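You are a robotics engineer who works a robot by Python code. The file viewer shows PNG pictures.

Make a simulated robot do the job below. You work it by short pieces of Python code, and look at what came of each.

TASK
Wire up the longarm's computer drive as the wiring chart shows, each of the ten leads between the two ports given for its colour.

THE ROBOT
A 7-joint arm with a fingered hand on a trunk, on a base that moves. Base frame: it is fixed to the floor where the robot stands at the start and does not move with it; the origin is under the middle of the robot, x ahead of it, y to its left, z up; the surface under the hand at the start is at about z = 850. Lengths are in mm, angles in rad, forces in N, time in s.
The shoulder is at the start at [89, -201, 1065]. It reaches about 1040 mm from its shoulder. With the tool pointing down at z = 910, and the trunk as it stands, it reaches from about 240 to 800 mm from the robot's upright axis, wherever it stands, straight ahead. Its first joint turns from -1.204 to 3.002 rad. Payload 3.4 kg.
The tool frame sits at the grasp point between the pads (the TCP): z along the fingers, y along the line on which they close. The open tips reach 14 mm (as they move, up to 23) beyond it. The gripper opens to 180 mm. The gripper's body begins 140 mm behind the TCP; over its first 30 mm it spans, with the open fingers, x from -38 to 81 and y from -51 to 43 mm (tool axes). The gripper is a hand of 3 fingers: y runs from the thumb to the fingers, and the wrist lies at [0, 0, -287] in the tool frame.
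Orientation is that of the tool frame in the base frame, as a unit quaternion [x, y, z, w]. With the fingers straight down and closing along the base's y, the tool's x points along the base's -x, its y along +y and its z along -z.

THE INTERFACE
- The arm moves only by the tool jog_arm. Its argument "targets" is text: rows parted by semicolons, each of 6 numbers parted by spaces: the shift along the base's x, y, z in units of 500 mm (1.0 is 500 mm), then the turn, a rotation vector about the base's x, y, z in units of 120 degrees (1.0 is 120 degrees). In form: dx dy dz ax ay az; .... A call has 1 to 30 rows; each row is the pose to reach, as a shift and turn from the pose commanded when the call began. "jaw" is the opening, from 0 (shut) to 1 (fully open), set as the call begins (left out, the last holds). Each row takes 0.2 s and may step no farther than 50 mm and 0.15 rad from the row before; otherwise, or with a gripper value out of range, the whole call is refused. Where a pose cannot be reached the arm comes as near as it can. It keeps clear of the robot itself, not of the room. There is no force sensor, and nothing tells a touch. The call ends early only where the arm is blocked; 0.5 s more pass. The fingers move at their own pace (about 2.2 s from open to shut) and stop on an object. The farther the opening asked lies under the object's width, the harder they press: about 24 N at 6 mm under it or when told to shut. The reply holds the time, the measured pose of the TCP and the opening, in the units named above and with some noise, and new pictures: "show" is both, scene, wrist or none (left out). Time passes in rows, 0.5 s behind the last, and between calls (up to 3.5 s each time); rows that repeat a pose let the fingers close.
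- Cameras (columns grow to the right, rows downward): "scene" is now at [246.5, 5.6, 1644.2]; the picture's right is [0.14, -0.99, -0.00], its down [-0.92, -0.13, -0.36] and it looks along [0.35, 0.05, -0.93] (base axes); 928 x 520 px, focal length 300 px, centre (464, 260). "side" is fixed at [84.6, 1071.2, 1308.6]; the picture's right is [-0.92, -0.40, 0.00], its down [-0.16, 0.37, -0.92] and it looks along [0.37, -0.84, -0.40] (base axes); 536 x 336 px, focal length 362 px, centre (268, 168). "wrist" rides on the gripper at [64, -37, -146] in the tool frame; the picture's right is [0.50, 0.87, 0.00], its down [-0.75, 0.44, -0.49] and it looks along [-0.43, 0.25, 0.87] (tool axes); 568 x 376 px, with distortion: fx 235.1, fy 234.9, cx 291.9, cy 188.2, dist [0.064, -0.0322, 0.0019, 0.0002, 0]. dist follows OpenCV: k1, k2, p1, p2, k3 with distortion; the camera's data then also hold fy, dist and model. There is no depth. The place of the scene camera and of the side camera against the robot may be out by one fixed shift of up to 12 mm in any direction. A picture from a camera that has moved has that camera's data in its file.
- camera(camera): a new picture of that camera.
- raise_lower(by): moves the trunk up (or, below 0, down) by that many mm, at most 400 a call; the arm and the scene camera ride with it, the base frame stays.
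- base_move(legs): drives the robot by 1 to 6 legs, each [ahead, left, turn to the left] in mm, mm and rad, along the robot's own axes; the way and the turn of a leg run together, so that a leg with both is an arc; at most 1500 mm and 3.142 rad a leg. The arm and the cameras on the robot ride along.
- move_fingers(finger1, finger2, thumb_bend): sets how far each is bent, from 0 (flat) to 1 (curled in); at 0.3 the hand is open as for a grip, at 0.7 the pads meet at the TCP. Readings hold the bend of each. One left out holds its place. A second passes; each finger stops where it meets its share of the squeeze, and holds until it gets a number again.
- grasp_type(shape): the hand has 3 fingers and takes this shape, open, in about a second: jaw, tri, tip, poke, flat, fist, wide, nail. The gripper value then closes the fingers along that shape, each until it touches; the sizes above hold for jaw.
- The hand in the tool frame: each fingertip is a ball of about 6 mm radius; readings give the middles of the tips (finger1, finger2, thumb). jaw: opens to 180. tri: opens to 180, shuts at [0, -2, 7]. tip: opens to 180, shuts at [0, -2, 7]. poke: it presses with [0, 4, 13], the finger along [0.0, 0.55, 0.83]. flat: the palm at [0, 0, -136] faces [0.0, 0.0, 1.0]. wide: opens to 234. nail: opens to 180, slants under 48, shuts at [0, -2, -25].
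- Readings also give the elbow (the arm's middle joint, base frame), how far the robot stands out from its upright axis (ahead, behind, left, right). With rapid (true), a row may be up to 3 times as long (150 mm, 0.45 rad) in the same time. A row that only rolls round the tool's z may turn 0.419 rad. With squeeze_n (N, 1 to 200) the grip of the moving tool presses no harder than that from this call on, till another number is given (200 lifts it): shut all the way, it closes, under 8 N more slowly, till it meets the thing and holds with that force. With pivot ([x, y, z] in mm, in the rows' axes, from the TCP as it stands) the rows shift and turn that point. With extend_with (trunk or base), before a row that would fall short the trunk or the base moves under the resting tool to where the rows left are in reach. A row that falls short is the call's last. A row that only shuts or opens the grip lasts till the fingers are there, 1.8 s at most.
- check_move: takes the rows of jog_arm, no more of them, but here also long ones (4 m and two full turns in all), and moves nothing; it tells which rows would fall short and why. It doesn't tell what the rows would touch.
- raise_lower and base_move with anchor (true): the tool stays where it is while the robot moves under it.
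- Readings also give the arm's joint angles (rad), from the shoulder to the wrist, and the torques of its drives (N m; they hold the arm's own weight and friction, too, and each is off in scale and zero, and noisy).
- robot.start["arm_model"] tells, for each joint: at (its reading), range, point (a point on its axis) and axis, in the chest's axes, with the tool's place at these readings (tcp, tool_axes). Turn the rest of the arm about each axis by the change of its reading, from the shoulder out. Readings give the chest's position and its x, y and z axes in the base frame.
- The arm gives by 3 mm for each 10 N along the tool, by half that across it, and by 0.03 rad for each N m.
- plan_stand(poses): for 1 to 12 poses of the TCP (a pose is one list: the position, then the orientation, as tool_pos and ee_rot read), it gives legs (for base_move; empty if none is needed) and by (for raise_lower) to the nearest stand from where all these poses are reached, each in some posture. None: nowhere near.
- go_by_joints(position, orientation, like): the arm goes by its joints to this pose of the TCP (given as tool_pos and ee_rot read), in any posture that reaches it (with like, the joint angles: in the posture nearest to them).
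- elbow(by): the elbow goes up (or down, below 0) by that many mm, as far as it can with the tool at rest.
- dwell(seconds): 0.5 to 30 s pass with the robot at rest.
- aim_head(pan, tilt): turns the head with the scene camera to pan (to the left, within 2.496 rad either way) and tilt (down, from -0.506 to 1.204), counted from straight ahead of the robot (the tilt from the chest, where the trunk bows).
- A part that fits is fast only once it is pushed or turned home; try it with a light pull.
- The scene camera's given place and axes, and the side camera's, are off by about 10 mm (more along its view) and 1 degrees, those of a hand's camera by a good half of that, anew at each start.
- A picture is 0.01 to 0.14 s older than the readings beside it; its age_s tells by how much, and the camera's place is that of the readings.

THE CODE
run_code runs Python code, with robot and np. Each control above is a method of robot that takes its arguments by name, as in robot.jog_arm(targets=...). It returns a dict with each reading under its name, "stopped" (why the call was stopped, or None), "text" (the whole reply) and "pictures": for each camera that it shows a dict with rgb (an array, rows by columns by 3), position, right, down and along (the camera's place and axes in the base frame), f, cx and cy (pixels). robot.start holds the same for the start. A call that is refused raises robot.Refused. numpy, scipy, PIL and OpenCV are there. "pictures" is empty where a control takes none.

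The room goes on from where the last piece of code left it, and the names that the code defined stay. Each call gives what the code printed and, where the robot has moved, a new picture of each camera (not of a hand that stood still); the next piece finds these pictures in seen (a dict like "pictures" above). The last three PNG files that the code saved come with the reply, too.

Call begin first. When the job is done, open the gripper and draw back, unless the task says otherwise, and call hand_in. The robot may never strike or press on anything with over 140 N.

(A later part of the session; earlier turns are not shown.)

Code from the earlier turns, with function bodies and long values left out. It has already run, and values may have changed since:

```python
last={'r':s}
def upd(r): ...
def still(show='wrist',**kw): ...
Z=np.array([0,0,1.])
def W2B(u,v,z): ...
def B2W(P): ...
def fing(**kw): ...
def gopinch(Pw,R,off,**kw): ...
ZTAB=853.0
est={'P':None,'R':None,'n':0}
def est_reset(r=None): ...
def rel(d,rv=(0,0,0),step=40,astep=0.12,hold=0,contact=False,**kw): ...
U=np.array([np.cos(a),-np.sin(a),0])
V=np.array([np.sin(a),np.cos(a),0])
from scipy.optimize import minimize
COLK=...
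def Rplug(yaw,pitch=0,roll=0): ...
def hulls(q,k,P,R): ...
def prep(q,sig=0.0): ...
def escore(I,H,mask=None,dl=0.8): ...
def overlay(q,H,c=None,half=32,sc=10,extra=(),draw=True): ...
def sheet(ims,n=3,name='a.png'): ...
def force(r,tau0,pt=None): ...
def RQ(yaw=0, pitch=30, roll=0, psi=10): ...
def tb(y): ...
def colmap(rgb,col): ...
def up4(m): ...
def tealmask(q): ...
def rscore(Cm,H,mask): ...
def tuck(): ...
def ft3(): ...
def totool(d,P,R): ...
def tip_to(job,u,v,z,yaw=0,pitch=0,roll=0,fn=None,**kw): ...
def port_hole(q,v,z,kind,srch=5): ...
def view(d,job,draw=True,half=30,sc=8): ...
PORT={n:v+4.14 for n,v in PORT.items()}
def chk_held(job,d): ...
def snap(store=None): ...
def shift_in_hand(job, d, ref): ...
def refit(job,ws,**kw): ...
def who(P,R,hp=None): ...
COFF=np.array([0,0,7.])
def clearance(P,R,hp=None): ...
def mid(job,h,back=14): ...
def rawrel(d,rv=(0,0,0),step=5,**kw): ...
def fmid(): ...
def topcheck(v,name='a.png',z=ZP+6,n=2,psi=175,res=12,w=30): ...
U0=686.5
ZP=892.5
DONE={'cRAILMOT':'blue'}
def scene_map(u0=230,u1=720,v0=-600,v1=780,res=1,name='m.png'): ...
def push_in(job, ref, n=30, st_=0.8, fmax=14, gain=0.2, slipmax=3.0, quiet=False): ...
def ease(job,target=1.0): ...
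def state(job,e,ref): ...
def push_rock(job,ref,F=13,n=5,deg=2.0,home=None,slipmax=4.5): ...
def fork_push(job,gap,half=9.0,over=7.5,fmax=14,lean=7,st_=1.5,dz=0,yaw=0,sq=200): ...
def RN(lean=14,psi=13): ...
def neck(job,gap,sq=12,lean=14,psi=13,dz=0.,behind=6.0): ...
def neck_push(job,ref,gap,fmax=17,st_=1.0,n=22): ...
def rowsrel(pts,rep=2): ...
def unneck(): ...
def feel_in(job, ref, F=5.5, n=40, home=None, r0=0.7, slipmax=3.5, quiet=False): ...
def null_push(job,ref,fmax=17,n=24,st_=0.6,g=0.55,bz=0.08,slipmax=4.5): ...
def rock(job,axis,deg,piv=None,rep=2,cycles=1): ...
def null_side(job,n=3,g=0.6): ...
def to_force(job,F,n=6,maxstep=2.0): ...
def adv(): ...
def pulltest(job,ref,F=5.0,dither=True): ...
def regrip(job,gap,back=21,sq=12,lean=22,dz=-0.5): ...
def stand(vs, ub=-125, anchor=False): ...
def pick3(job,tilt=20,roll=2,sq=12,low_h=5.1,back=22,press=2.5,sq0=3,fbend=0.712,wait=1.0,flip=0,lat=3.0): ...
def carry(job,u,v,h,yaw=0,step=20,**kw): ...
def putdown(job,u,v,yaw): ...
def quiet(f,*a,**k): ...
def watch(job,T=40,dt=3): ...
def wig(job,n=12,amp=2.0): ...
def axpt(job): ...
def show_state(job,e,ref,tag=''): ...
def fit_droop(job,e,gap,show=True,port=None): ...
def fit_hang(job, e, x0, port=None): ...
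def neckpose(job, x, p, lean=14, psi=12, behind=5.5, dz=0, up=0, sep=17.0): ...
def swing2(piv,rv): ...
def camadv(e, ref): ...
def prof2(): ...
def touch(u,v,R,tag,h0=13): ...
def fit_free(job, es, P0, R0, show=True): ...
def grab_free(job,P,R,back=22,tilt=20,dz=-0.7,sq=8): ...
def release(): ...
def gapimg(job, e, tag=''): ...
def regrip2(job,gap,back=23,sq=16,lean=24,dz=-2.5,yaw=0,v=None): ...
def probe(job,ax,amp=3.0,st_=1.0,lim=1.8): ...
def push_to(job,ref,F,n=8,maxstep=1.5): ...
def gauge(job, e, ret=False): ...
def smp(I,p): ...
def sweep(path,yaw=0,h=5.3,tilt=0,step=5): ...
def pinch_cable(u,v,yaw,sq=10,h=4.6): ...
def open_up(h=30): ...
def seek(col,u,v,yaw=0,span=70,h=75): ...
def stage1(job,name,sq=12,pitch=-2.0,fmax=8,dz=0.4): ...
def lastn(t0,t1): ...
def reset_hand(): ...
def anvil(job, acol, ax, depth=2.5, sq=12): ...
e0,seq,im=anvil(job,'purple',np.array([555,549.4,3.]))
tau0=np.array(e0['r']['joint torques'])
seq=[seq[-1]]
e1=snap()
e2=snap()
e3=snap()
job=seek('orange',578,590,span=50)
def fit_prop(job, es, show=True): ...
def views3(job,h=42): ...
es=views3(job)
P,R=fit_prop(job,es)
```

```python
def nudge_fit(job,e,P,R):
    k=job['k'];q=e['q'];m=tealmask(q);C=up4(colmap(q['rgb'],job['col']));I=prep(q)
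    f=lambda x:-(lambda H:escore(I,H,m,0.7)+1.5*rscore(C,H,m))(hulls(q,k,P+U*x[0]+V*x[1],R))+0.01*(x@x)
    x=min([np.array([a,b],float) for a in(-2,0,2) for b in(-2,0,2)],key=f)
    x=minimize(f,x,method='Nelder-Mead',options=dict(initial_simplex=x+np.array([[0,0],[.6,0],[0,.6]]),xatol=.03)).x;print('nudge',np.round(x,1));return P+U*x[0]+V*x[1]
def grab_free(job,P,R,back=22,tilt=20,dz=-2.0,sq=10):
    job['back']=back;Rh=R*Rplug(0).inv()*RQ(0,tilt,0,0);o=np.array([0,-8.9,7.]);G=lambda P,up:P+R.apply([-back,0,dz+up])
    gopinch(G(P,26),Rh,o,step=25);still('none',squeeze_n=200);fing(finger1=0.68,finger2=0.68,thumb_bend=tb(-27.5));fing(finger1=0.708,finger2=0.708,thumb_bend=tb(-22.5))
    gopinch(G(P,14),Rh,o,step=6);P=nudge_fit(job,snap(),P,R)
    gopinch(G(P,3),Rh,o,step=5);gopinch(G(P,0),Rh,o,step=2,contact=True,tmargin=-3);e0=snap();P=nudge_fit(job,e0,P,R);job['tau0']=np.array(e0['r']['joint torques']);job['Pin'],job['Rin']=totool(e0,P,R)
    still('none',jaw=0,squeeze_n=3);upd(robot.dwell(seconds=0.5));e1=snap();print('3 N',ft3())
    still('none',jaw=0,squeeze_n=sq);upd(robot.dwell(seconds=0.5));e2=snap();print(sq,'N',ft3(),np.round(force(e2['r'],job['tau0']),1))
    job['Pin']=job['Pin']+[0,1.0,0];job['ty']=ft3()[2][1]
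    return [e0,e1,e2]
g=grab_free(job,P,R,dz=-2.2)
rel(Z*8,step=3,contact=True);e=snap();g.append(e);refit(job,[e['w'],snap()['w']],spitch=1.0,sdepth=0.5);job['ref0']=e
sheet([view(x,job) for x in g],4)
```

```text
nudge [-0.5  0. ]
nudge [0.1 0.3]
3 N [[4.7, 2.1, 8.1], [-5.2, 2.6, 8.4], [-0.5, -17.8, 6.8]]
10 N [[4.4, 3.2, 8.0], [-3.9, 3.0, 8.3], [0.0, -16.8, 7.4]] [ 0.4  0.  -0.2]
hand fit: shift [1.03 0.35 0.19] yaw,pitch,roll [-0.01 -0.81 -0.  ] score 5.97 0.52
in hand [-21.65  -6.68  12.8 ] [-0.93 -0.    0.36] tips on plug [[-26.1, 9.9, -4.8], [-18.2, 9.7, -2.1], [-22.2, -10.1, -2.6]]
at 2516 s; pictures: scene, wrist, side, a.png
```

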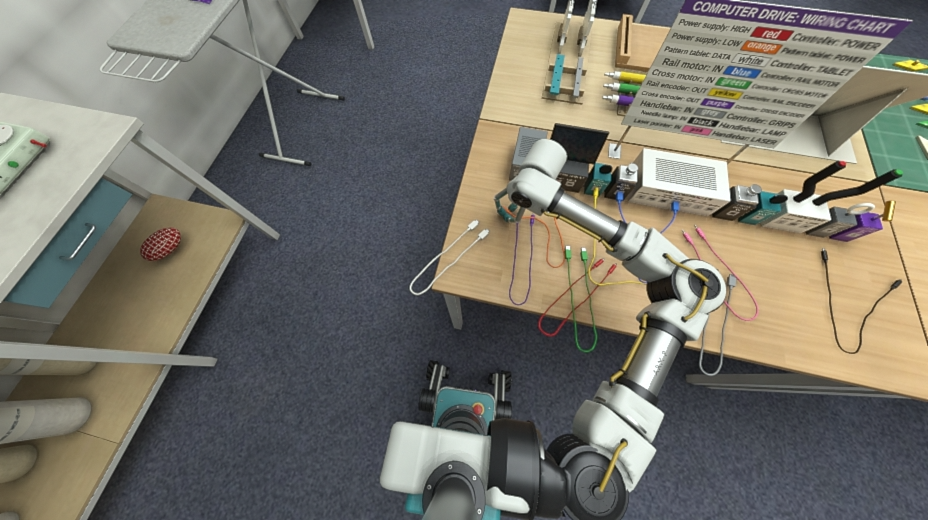

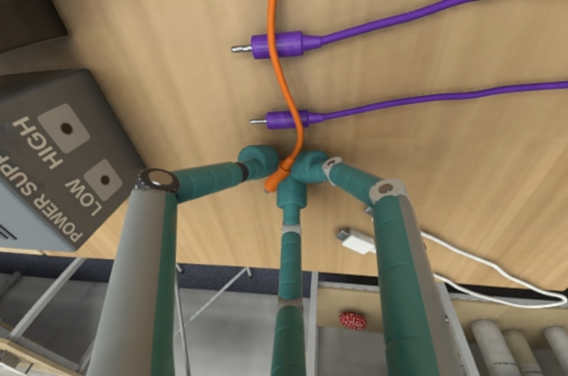

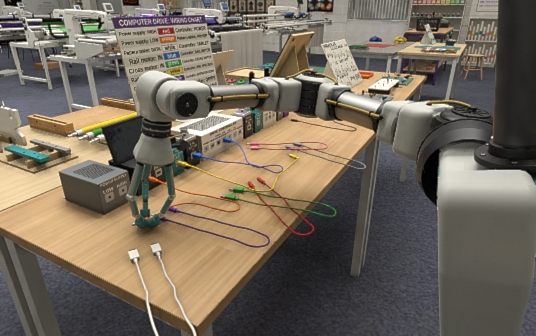

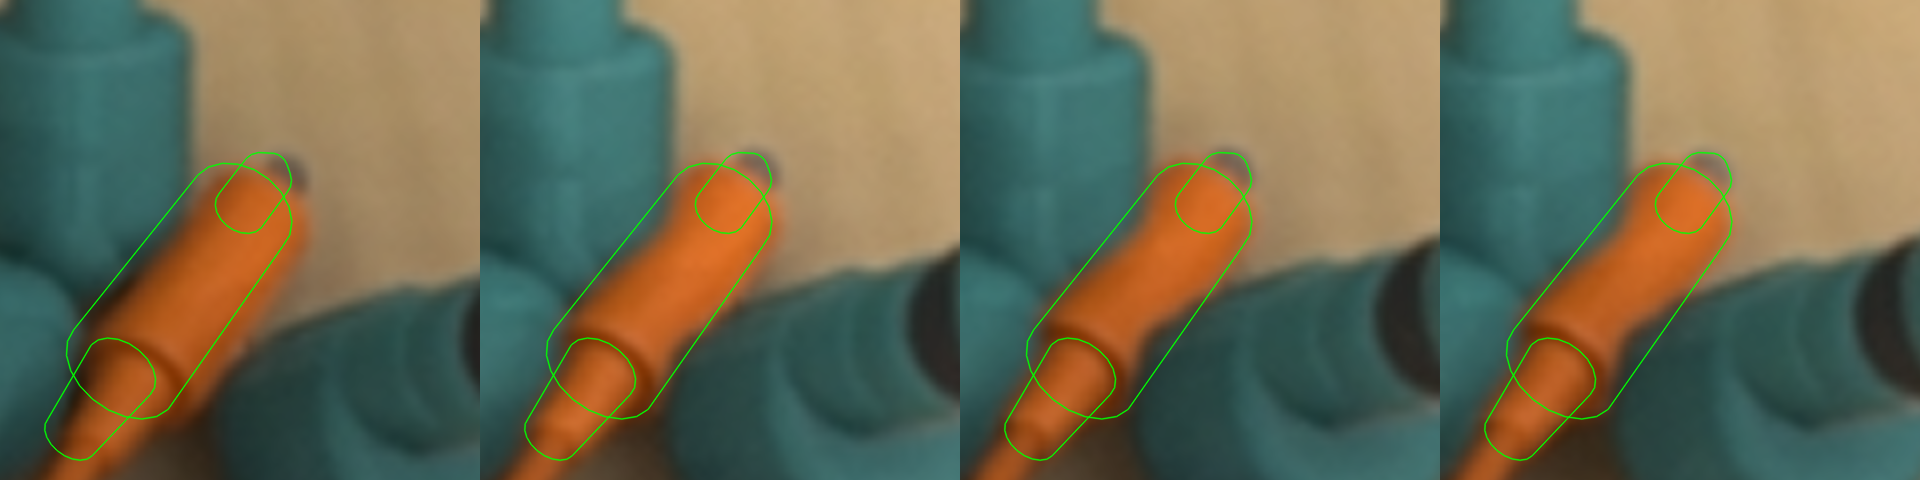

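```python
def approach_port(job,name,pitch=0.0,dz=0.4,g0=5.0):
    kind=COLK[job['col']];v,z=PORT[name],ZP-0.7;hs=[];job['name']=name
    carry(job,U0-40,v,ZP-ZTAB,step=12,pitch=pitch)
    for gap in(18,11):
        tip_to(job,U0-gap,v,z,step=8,pitch=pitch);e=snap();chk_held(job,e);hh=port_hole(e['q'],v,z,kind);print(gap,'hole',np.round(hh,2))
        if hh[2]>0.88: hs.append(hh[:2]);v,z=np.mean(hs,0)
    job['port']=(v,z);refit(job,[e['w']],spitch=0.7)
    tip_to(job,U0-g0-2,v,z+dz,step=4,pitch=pitch);tip_to(job,U0-g0,v,z+dz,step=3,pitch=pitch);ref=snap();job['ref']=ref;job['tau0']=np.array(ref['r']['joint torques']);return ref
carry(job,600,605,30,yaw=35,step=8)
ref=approach_port(job,'psLOW')
seq=push_in(job,ref,n=26,st_=1.0,fmax=8,gain=0.15,slipmax=2.0)
print('gauge',gauge(job,seq[-1]),ft3())
sheet([view(ref,job)]+[view(e,job,draw=False) for e in [seq[min(2,len(seq)-1)],seq[len(seq)//2],seq[-1]]],4)
```

```text
at [600. 605. 883.] held 0.54 [-0.03  0.14  0.99]
at [646. 586. 892.] held 0.54 [0.14 0.11 0.97]
18 hole [586.92 891.52   0.99]
11 hole [586.52 891.23   0.98]
hand fit: shift [-0.03  0.08  0.09] yaw,pitch,roll [-0.1 -0.7  0. ] score 6.45 0.55
in hand [-21.67  -6.71  13.06] [-0.93 -0.    0.37] tips on plug [[-26.1, 9.9, -4.9], [-18.3, 9.7, -2.1], [-22.2, -10.1, -2.7]]
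cmd -4.1 depth -4.0 slip 0.0 (1.00) F [ 0.4 -0.1 -0.7] v,z [-0.1  0.3]
cmd -3.1 depth -3.1 slip 0.0 (1.00) F [-0.1  0.   0.1] v,z [-0.1  0.3]
cmd -2.1 depth -2.2 slip 0.1 (1.00) F [-0.2 -0.2 -0.2] v,z [-0.1  0.3]
cmd -1.1 depth -1.7 slip 0.2 (1.00) F [-1.3 -0.3  0.1] v,z [-0.1  0.3]
cmd -0.1 depth -1.1 slip 0.3 (1.00) F [-2.  -0.4  0.2] v,z [-0.1  0.3]
cmd 0.9 depth -0.9 slip 0.6 (0.99) F [-3.5 -0.6  0.3] v,z [-0.1  0.3]
cmd 1.9 depth 0.2 slip 0.6 (0.99) F [-3.3 -0.6 -0.1] v,z [-0.1  0.3]
cmd 2.9 depth 0.7 slip 0.8 (0.99) F [-4.2 -0.5 -0.6] v,z [-0.1  0.3]
cmd 3.9 depth 0.8 slip 1.1 (0.99) F [-5.9 -0.3  0. ] v,z [-0.1  0.3]
cmd 4.9 depth 1.3 slip 1.3 (0.99) F [-6.7 -0.6 -0.5] v,z [-0.1  0.3]
cmd 5.9 depth 1.3 slip 1.6 (0.99) F [-8.7 -0.8  0. ] v,z [-0.1  0.3]
end: force peak 8.7 depth 1.3
gauge 5.9 [[5.0, 2.4, 8.5], [-3.5, 2.8, 6.6], [0.0, -16.8, 7.4]]
at 2532 s; pictures: scene, wrist, side, a.png
```

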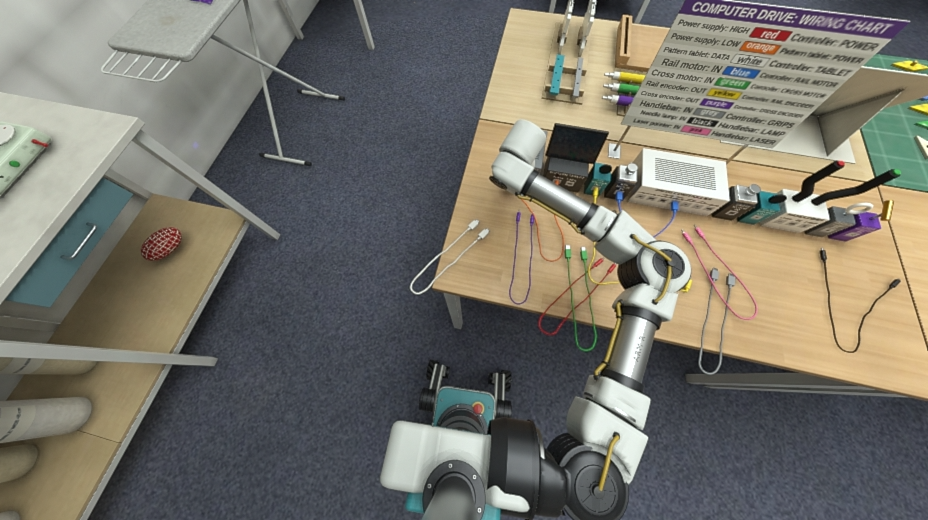

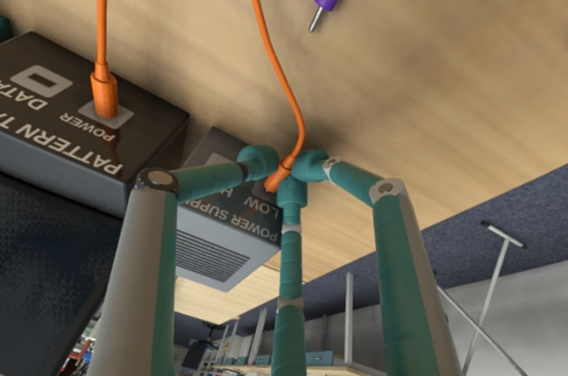

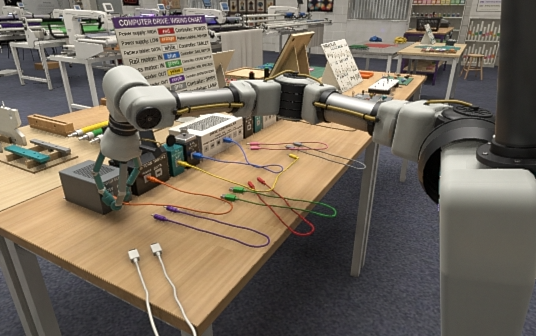

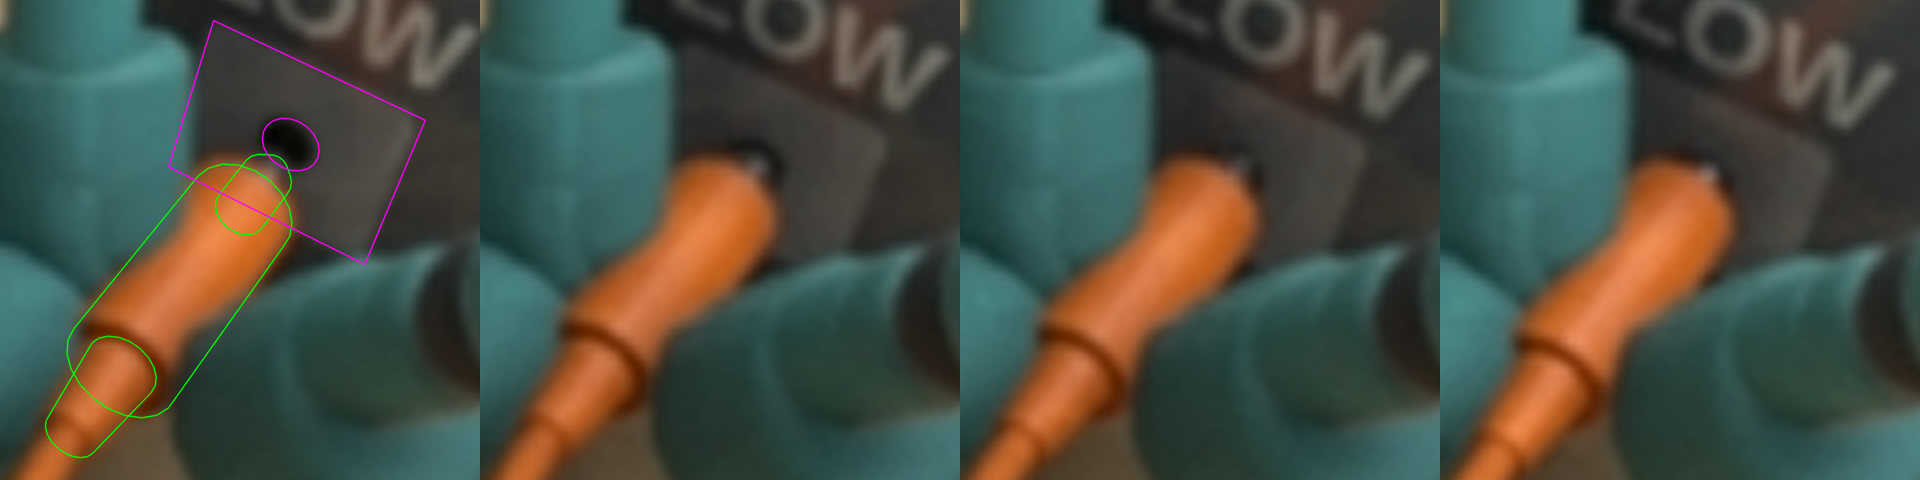

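```python
def push_home(job,ref,F=14,n=14,maxstep=1.3,slipmax=4.0,lat=0.25,home=0.1):
    seq=[];why='steps';g=99
    for i in range(n):
        f=force(last['r'],job['tau0'])
        if -f[0]>F-0.7: why='force';break
        s_=np.clip(0.45*(F+f[0]),0.5,maxstep)
        if clearance(est['P']+U*(s_+0.3*f[0]),est['R'])[0]<0.3: why='clearance';break
        dl=np.clip(lat*np.sign(f[1:])*np.maximum(abs(f[1:])-0.5-0.05*abs(f[0]),0),-.4,.4)
        rawrel(U*s_+V*dl[0]+Z*(dl[1]-0.06*s_));e=snap();seq.append(e);f,sl,dp=state(job,e,ref);g=gauge(job,e)
        print(' push F',np.round(f,1),'slip %.1f depth %.1f gauge %.1f'%(sl,dp,g),ft3()[2])
        if ft3()[2][1]>job['ty']+3.5: why='lost';break
        if sl>slipmax: why='slip';break
    print('end:',why);return seq,why,g
print(ease(job,1.5));still('none',jaw=0,squeeze_n=14);upd(robot.dwell(seconds=0.5));print(ft3(),null_side(job));e=snap();show_state(job,e,ref)
seq,why,g_=push_home(job,ref,14)
sheet([gauge(job,x,True)[1] for x in [e,seq[len(seq)//2],seq[-1]]],3)
```

```text
[ 0.24 -0.14 -1.08]
[[3.9, 3.2, 8.3], [-3.4, 2.0, 6.0], [-0.2, -16.3, 5.6]] [-0.3  0.2  0.5]
 F [-0.1  0.2  0.4] slip 0.4 depth 1.3 [[3.9, 3.2, 8.3], [-1.9, 3.2, 7.1], [-0.2, -16.3, 5.6]]
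 push F [-2.5 -0.2  0.3] slip 0.6 depth 1.6 gauge 5.5 [-0.2, -16.3, 5.6]
 push F [-5.2 -0.4  0.1] slip 0.9 depth 1.6 gauge 5.7 [-0.2, -16.3, 5.6]
 push F [-8.  -0.5 -0.4] slip 1.3 depth 1.6 gauge 5.0 [-0.2, -16.3, 5.6]
 push F [-9.5 -0.7  0.3] slip 1.5 depth 2.2 gauge 5.2 [-0.2, -16.6, 6.4]
 push F [-10.9  -0.8   0.3] slip 1.8 depth 2.7 gauge 4.8 [-0.2, -16.6, 6.4]
 push F [-12.9  -1.1   0.3] slip 2.5 depth 2.6 gauge 4.6 [-0.2, -16.6, 6.4]
 push F [-12.3  -1.1  -0.6] slip 2.6 depth 3.2 gauge 4.7 [-0.2, -16.6, 6.4]
 push F [-13.9  -1.2   0.6] slip 3.3 depth 2.8 gauge 4.2 [-0.2, -16.6, 6.4]
end: force
at 2543 s; pictures: scene, wrist, side, a.png
```

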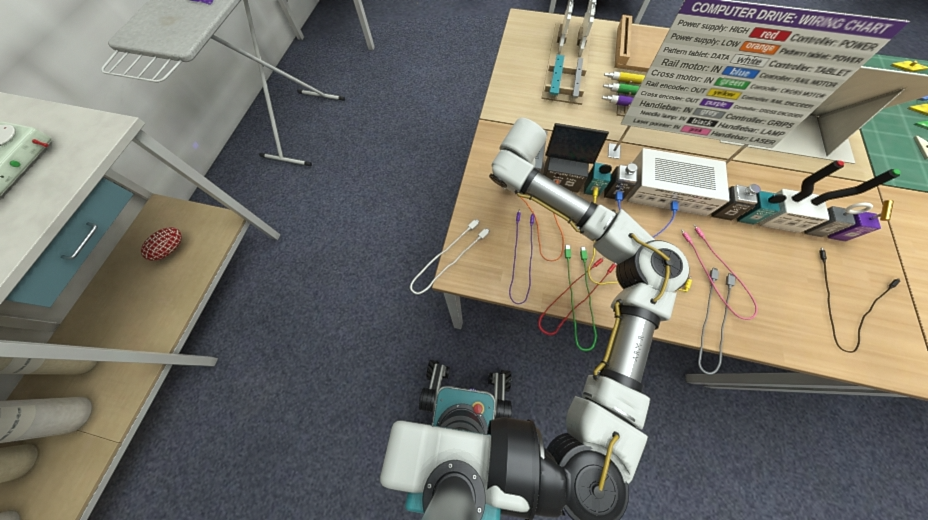

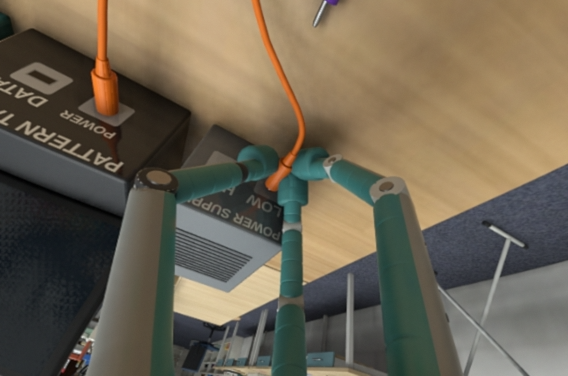

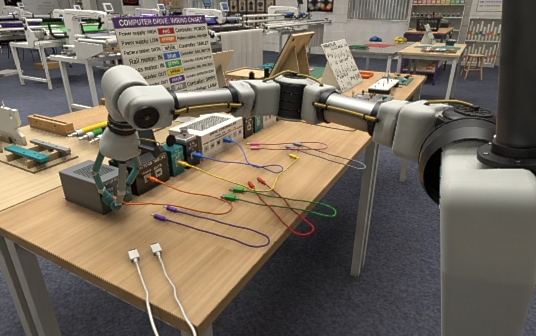

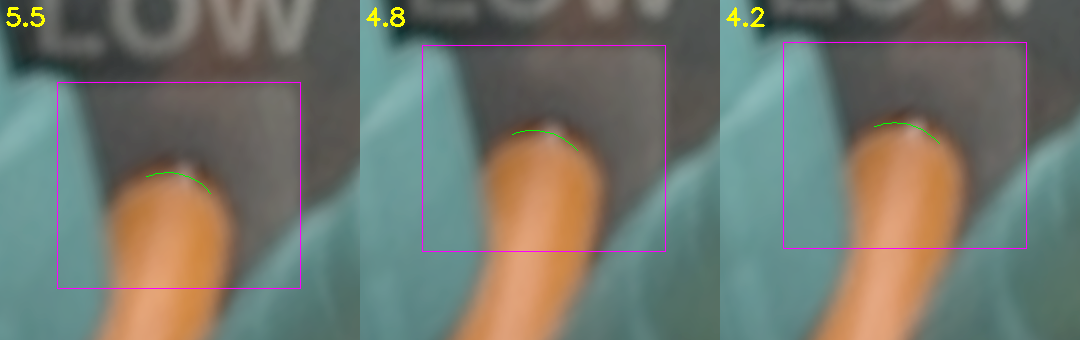

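```python
piv=W2B(U0,job['port'][0],ZP-0.3)
def tilt_try(job,ref,piv,ax,deg):
    swing2(piv,ax*np.radians(deg));e=snap();f,sl,dp=state(job,e,ref);g=gauge(job,e);print('%s %+.1f'%('pitch' if ax is V else 'yaw' if ax is Z else 'roll',deg),'F',np.round(f,1),'slip %.1f gauge %.1f'%(sl,g),ft3()[2]);return f,g
for ax,dg in((V,2),(V,2),(V,-4),(V,-2),(V,2),(Z,2),(Z,2),(Z,-4),(Z,-2),(Z,2)):
    f,g_=tilt_try(job,ref,piv,ax,dg)
    if -f[0]<8: break
```

```text
pitch +2.0 F [-10.3  -1.7   0.2] slip 3.0 gauge 2.9 [-0.2, -16.6, 6.4]
pitch +2.0 F [-9.7 -1.   0.7] slip 3.0 gauge 2.7 [-0.2, -16.6, 6.4]
pitch -4.0 F [-9.8 -1.   0.5] slip 3.0 gauge 3.0 [-0.2, -16.6, 6.4]
pitch -2.0 F [-9.5 -1.6  1.5] slip 2.7 gauge 3.0 [-0.2, -16.6, 6.4]
pitch +2.0 F [-6.7 -1.2  0.2] slip 2.8 gauge 2.8 [-0.2, -16.6, 6.4]
at 2548 s; pictures: scene, wrist, side
```

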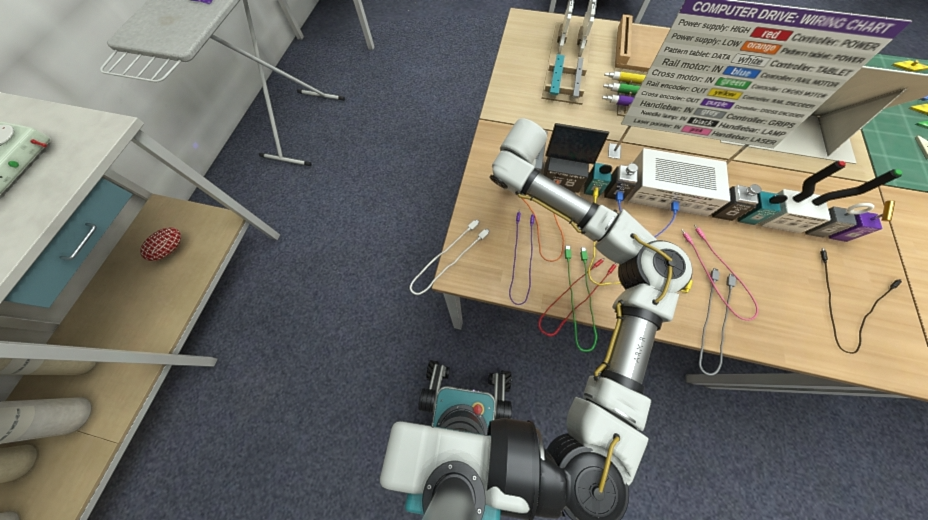

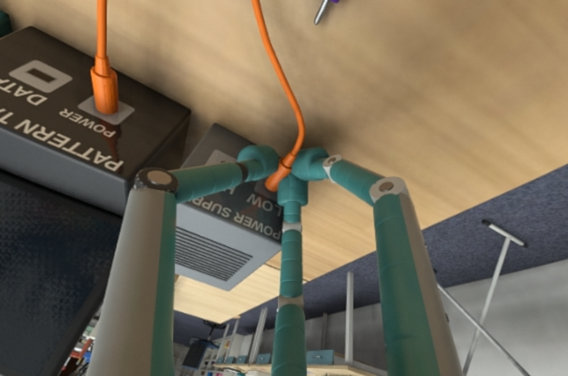

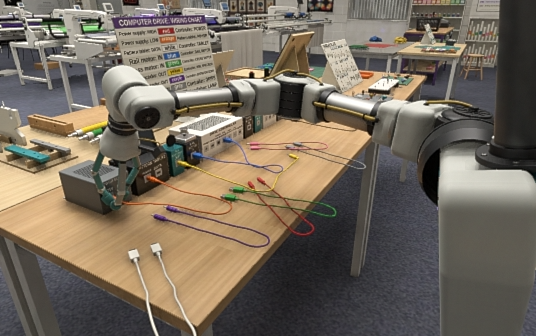

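```python
tilt_try(job,ref,piv,V,3);rawrel(-V*0.6)
seq,why,g_=push_home(job,ref,14,slipmax=4.6)
f=force(last['r'],job['tau0']);print(who(est['P']+U*0.3*f[0],est['R']))
sheet([gauge(job,x,True)[1] for x in [seq[0],seq[len(seq)//2],seq[-1]]],3)
```

```text
pitch +3.0 F [-9.2 -1.2 -0.6] slip 3.3 gauge 2.5 [-0.2, -16.6, 6.4]
 push F [-11.6  -0.7  -0.7] slip 3.6 depth 4.5 gauge 2.4 [0.4, -16.9, 7.2]
 push F [-15.1  -1.6   1. ] slip 4.1 depth 3.9 gauge 2.4 [0.4, -16.9, 7.2]
end: force
(31, 2.3, array([ -7., 610., 941.]), 28.9)
at 2551 s; pictures: scene, wrist, side, a.png
```

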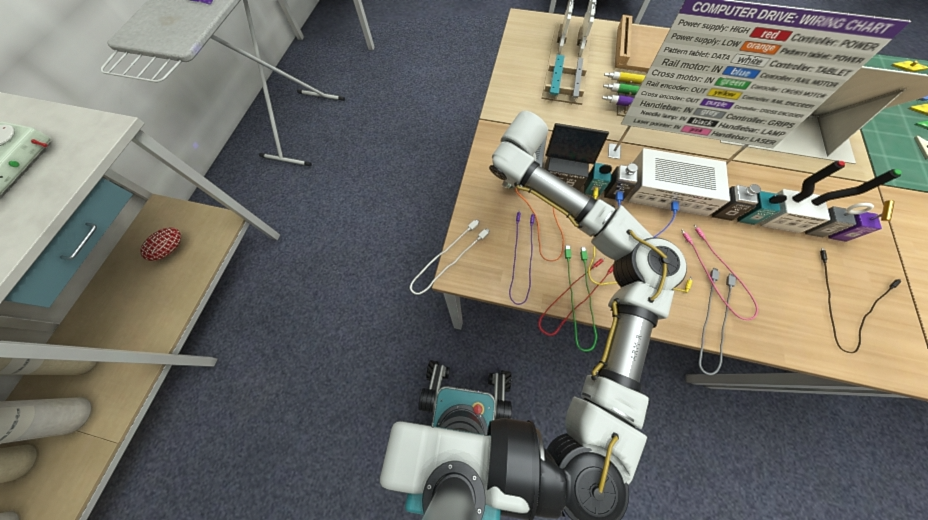

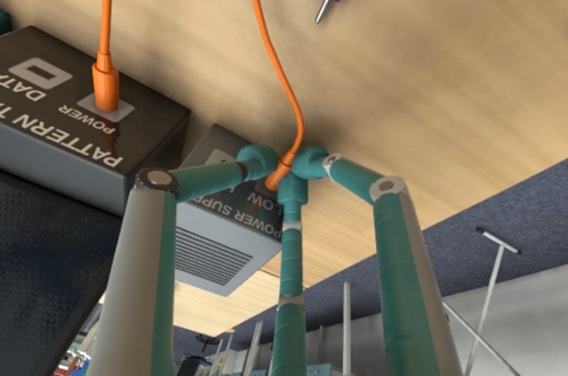

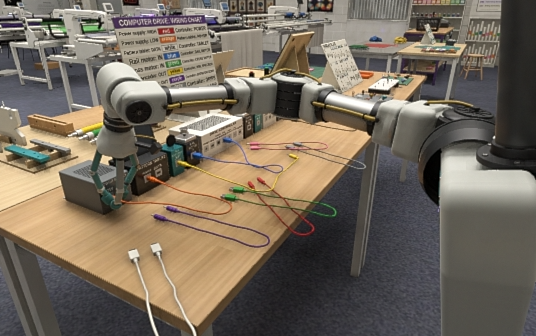

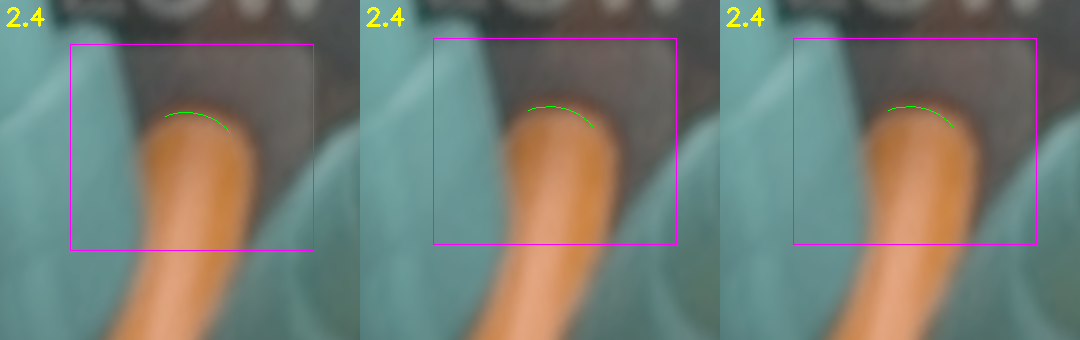

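```python
for ax,dg in((Z,2),(Z,2),(V,-2),(Z,-2),(Z,-3),(Z,1)):
    f,g_=tilt_try(job,ref,piv,ax,dg)
    if -f[0]<9.5 or g_<0.5: break
print(who(est['P']+U*0.3*f[0],est['R']))
```

```text
yaw +2.0 F [-12.6  -0.8  -0.5] slip 4.1 gauge 2.1 [0.4, -16.9, 7.2]
yaw +2.0 F [-12.7  -0.    1. ] slip 4.6 gauge 2.6 [0.4, -16.9, 7.2]
pitch -2.0 F [-11.2  -0.9   0.9] slip 4.3 gauge 1.8 [0.4, -16.9, 7.2]
yaw -2.0 F [-12.   -0.8   1.3] slip 4.4 gauge 1.9 [0.4, -16.9, 7.2]
yaw -3.0 F [-10.   -0.2   1.1] slip 4.2 gauge 1.8 [0.4, -16.9, 7.2]
yaw +1.0 F [-9.8 -0.5  1.2] slip 4.3 gauge 1.6 [0.4, -16.9, 7.2]
(31, 3.0, array([ -8., 610., 940.]), 28.1)
at 2558 s; pictures: scene, wrist, side
```

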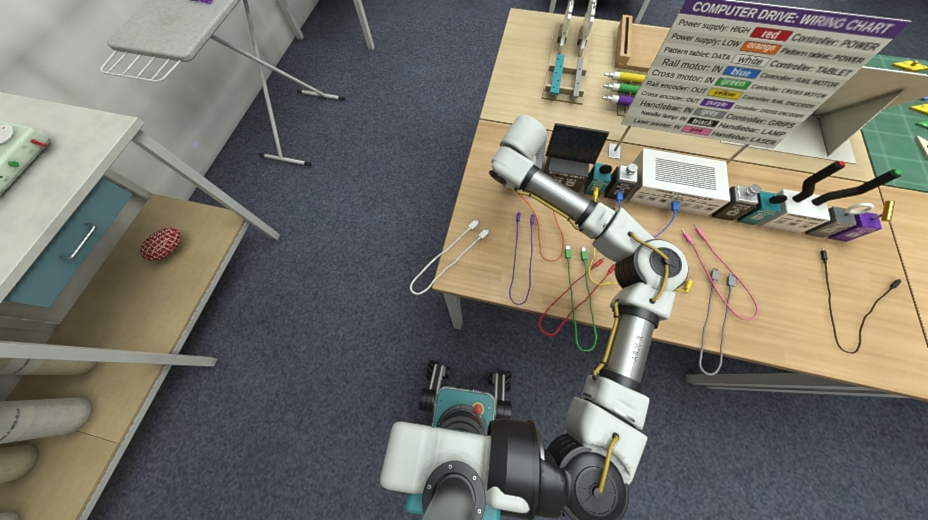

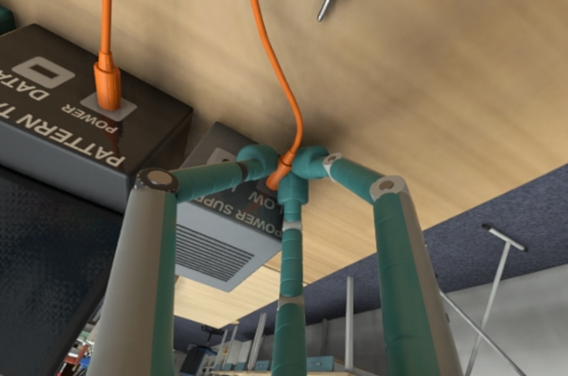

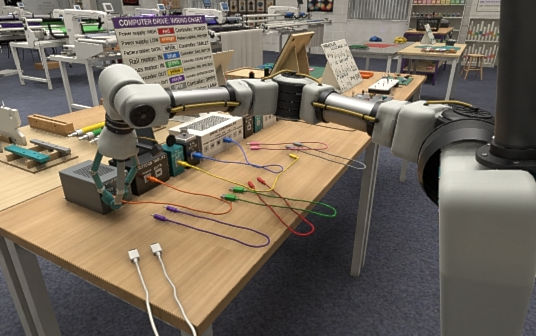

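```python
def walk_home(job,ref,F=14,n=6,deg=2.5,slipmax=4.5,home=0.2):
    piv=W2B(U0,job['port'][0],ZP-0.3);hist=[];why='steps';seq=[]
    for it in range(n):
        s_,w_,g=quiet(push_home,job,ref,F,slipmax=slipmax);e=snap();f,sl,dp=state(job,e,ref);g=gauge(job,e);print('push F',np.round(f,1),'slip %.1f depth %.1f gauge %.1f'%(sl,dp,g),w_,end=' | ');seq.append(e)
        if w_ in('lost','slip','clearance'): why=w_;print();break
        F0=-f[0];e=rock(job,V if it%2==0 else Z,deg,piv);f,sl,dp=state(job,e,ref);g2=gauge(job,e);print('rock F',np.round(f,1),'slip %.1f depth %.1f gauge %.1f'%(sl,dp,g2),ft3()[2]);seq.append(e);hist.append(g2)
        if ft3()[2][1]>job['ty']+3.5: why='lost';break
        if len(hist)>1 and max(hist[-2:])<=home+0.3 and min(hist[-2:])<=home: why='home';break
    print('end:',why);return seq,why
print(ease(job,0.5));release()
g=regrip2(job,1.6,sq=15,dz=-2.0);print(null_side(job));ref=snap()
seq,why=walk_home(job,ref)
sheet([gauge(job,x,True)[1] for x in [g[1],seq[0],seq[-1]]],3)
```

```text
[-0.7   0.14  0.68]
fit [670.66 585.92   4.35] 0.51 [[5.7, 2.8, 7.1], [-6.5, 3.1, 6.8], [0.0, -22.8, 8.0]]
fit [670.86 586.06   3.53] 0.81
4 N [[5.2, 2.1, 7.5], [-4.9, 1.6, 6.8], [-0.2, -19.5, 7.3]] [-0.4 -0.8  0.3]
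10 N [[4.2, 2.2, 7.1], [-4.1, 1.4, 6.1], [-0.4, -17.8, 6.3]] [ 0.3 -0.7  0.2]
15 N [[4.2, 2.2, 7.1], [-4.1, 1.4, 6.1], [0.2, -17.4, 6.3]] [ 0.6 -0.8  0.3]
[ 0.3 -0.5 -0.4]
push F [-13.5  -1.5   0.7] slip 1.9 depth 8.7 gauge -1.5 force | rock F [-12.5  -1.1   0.9] slip 2.6 depth 8.4 gauge -1.5 [0.0, -18.3, 6.0]
push F [-13.7  -0.3   2.1] slip 2.9 depth 9.1 gauge -1.5 force | rock F [-11.9  -0.    1.3] slip 3.8 depth 8.8 gauge -1.5 [-0.2, -18.7, 7.1]
end: home
at 2588 s; pictures: scene, wrist, side, a.png
```

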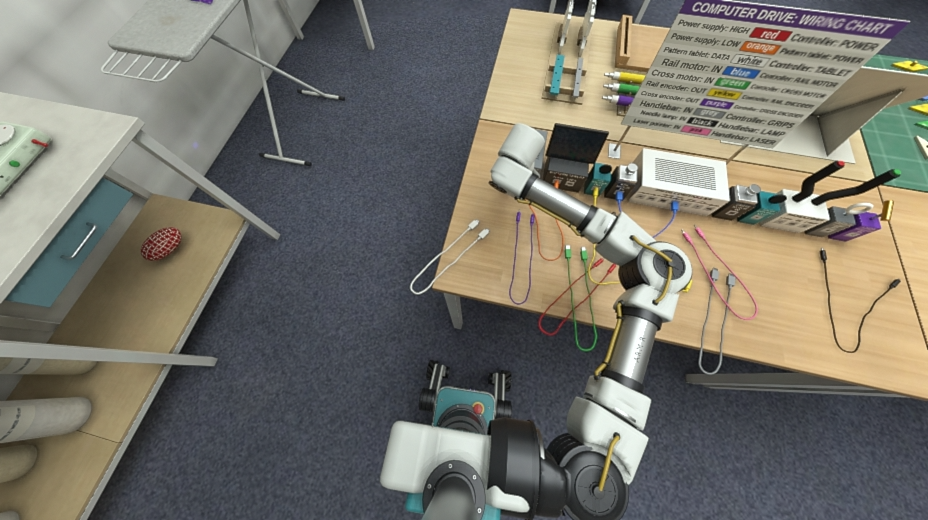

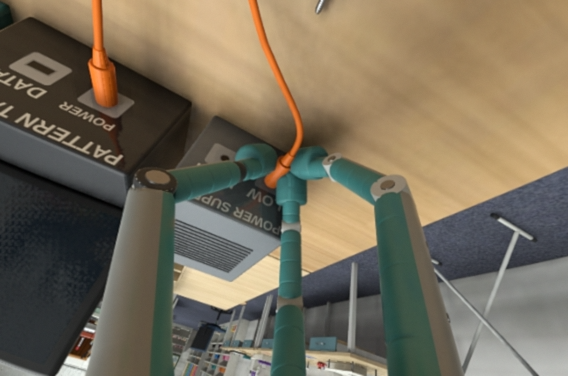

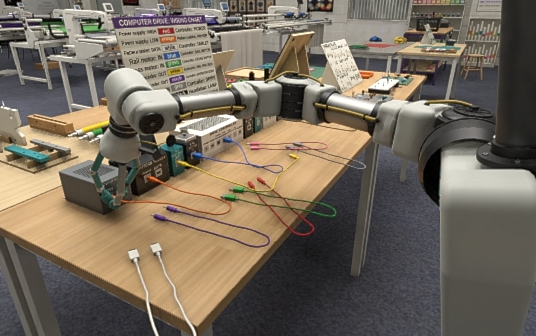

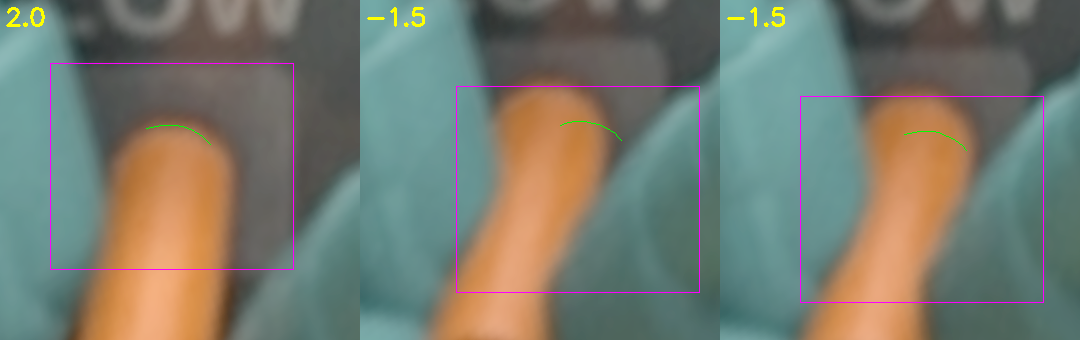

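```python
import inspect
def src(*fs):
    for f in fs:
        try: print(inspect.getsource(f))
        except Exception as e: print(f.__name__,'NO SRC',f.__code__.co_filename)
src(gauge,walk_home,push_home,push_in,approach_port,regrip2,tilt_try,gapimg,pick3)
```

```text
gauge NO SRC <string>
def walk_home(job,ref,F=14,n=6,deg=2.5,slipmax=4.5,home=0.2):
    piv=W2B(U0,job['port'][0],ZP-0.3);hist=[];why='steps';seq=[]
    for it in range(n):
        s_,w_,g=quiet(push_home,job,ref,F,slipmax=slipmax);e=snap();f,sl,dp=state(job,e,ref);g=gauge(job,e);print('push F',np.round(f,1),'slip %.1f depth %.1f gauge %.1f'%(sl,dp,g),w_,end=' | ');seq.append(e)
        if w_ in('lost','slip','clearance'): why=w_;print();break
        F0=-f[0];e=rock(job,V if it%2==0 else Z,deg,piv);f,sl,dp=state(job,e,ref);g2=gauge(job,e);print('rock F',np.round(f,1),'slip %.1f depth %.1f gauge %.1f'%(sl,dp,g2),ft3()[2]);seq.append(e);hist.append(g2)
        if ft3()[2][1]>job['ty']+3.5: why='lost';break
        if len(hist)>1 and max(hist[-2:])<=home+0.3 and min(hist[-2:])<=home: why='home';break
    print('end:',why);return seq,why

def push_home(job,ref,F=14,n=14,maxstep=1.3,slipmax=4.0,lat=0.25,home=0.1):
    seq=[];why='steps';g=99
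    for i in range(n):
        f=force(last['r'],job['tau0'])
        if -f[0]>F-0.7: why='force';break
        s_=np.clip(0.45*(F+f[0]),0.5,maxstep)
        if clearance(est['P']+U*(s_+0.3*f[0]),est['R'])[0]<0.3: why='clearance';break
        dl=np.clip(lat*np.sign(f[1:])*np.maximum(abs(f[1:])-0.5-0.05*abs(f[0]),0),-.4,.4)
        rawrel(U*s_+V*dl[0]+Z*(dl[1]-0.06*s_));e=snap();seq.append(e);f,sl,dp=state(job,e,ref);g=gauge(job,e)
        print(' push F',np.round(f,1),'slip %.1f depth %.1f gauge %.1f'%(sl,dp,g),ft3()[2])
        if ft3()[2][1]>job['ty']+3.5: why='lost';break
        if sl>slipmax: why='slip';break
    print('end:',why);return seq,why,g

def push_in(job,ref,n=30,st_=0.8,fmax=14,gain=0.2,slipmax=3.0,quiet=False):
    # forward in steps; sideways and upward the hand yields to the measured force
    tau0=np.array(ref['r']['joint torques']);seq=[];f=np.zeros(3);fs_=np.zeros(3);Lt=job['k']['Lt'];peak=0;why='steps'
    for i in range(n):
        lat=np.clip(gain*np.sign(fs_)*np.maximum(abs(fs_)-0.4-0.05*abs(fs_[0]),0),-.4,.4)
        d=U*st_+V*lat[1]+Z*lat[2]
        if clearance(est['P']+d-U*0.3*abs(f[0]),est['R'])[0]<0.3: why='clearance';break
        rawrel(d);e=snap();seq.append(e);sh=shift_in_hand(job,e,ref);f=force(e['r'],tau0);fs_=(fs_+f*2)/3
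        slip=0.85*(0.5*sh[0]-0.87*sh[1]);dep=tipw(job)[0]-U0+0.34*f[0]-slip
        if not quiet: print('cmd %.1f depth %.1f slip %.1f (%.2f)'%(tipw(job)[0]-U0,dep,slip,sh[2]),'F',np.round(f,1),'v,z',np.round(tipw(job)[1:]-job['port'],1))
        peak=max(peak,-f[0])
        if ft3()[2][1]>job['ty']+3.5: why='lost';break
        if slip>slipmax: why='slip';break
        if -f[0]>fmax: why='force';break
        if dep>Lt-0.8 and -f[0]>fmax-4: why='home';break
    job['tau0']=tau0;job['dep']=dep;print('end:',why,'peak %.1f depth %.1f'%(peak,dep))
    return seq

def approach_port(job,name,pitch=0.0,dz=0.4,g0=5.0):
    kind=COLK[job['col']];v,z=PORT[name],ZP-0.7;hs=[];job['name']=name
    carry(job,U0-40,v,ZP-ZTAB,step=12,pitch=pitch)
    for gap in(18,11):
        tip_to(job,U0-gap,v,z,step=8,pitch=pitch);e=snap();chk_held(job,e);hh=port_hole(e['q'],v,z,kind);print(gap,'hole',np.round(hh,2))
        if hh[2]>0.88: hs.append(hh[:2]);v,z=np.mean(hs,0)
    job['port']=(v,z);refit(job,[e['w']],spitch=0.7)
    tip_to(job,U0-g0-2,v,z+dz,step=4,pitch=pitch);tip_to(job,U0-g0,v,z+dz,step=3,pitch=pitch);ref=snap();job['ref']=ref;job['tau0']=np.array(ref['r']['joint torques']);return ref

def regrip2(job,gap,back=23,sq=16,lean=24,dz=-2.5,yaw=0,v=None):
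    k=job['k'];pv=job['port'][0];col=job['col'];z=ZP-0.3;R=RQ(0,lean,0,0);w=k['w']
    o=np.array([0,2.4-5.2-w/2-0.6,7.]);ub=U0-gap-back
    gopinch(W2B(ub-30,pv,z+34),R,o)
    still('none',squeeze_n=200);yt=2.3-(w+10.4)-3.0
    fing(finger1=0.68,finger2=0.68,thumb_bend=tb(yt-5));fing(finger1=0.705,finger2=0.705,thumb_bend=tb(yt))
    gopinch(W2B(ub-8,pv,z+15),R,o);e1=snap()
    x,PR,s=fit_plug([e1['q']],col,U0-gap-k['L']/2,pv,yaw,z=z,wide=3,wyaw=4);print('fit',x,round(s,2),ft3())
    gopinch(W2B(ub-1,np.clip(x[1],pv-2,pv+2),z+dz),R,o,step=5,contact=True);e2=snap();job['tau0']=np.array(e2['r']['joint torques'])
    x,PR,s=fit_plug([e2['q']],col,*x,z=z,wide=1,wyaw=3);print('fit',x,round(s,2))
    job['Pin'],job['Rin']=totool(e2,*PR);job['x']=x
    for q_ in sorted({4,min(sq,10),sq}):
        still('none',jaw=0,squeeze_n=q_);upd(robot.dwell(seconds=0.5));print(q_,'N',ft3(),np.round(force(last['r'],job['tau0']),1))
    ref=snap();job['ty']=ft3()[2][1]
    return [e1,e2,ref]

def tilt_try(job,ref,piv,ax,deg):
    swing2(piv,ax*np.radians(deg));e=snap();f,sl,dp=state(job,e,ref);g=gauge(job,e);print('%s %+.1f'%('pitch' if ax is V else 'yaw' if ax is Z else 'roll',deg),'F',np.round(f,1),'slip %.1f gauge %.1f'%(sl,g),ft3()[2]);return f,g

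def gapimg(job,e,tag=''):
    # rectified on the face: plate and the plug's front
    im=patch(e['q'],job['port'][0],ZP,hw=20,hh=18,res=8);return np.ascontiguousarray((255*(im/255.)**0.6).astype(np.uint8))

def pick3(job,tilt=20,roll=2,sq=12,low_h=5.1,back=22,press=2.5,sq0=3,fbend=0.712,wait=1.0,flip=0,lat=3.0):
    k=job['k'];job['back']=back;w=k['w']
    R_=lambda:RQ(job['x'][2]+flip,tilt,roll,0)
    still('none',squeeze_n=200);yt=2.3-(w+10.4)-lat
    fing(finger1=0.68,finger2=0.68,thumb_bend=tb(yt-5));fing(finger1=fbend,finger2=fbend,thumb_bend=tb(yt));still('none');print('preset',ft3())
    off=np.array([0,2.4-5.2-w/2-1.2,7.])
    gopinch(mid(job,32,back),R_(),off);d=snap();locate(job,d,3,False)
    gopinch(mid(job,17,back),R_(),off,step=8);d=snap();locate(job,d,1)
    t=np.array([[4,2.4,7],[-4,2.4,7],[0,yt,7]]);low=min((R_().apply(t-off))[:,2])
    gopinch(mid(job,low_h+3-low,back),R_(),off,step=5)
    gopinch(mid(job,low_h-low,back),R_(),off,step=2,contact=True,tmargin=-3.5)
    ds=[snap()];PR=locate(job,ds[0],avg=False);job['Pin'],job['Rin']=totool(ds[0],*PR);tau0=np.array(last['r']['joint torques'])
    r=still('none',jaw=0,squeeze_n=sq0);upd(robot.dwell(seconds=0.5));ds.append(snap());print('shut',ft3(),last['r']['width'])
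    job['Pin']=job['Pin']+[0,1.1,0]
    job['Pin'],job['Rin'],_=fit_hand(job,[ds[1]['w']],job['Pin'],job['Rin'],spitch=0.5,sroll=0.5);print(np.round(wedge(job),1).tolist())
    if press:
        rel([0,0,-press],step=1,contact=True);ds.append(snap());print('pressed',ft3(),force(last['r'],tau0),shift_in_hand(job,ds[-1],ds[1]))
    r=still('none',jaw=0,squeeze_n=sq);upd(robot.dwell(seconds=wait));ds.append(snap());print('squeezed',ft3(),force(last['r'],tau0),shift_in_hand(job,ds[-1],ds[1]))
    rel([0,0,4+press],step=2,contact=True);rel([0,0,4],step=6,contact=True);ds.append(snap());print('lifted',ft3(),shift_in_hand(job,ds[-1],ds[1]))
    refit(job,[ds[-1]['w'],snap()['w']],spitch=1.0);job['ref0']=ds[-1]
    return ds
at 2588 s; pictures: none, as the robot has not moved
```

```python
print(ease(job,0)); print(null_side(job)); e=pulltest(job,ref,5,dither=False); print(gauge(job,e)); release(); im=topcheck(586.5,z=ZP+1)
```

```text
[0.59 0.51 2.68]
[ 2.6 -0.1 -0.2]
pull (N, moved mm): [(2.4, -0.9), (5.1, -0.5)]
0.1
at 2606 s; pictures: scene, wrist, side, a.png
```

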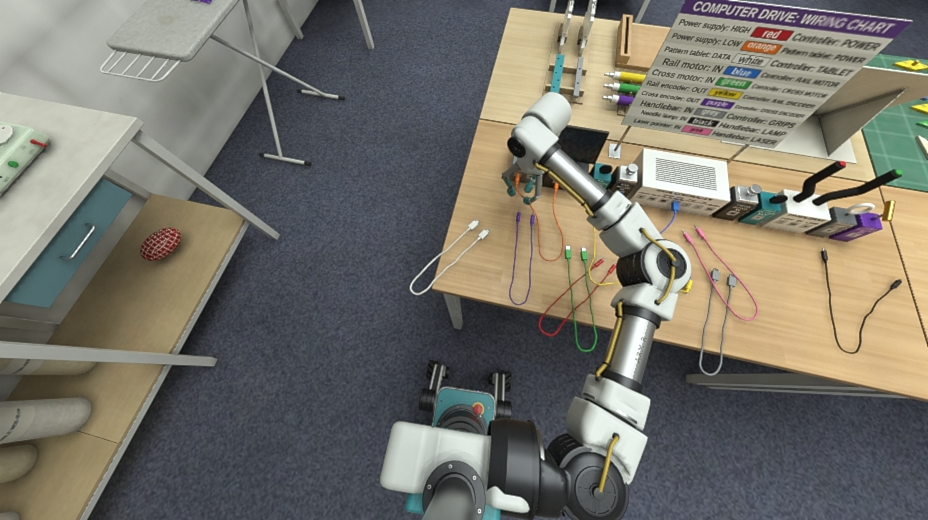

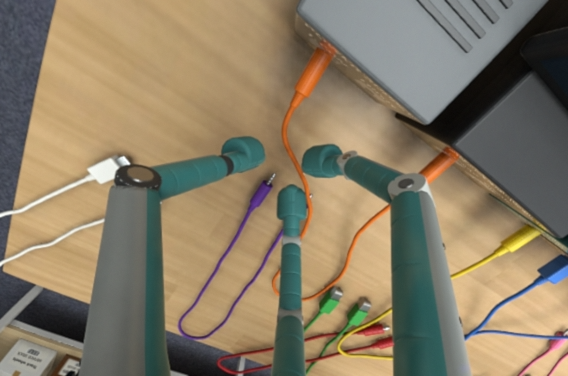

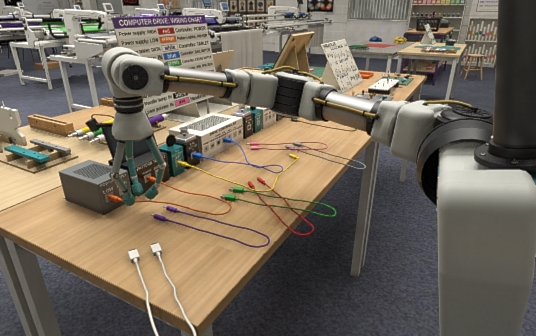

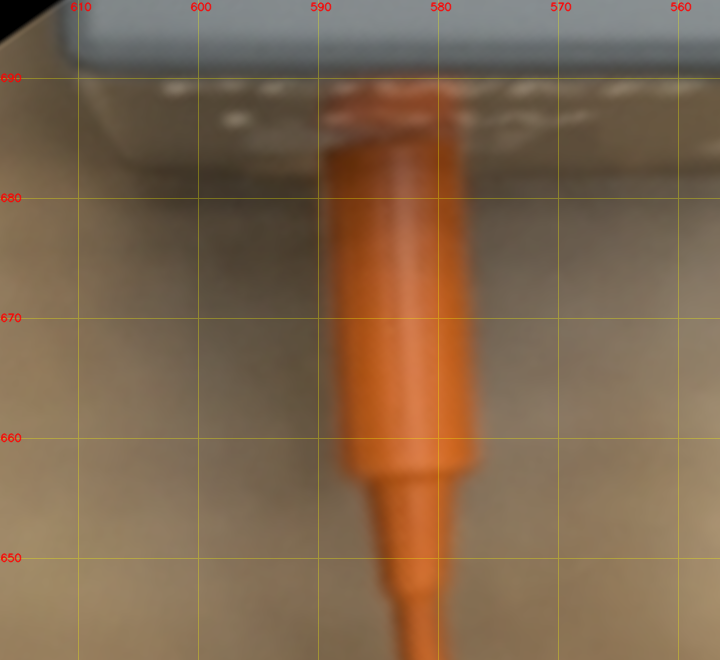

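```python
DONE['psLOW']='orange'
gopinch(W2B(U0-82,586.5-20,925),RQ(0,3,0,90),COFF)
gopinch(W2B(U0-120,600,960),RQ(0,5,0,0),COFF)
e=snap()
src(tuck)
scene_map(res=1.2)
```

```text
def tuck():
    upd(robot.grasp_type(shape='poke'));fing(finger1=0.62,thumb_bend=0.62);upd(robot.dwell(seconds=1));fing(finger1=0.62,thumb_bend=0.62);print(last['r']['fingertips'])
at 2613 s; pictures: scene, wrist, side, m.png
```

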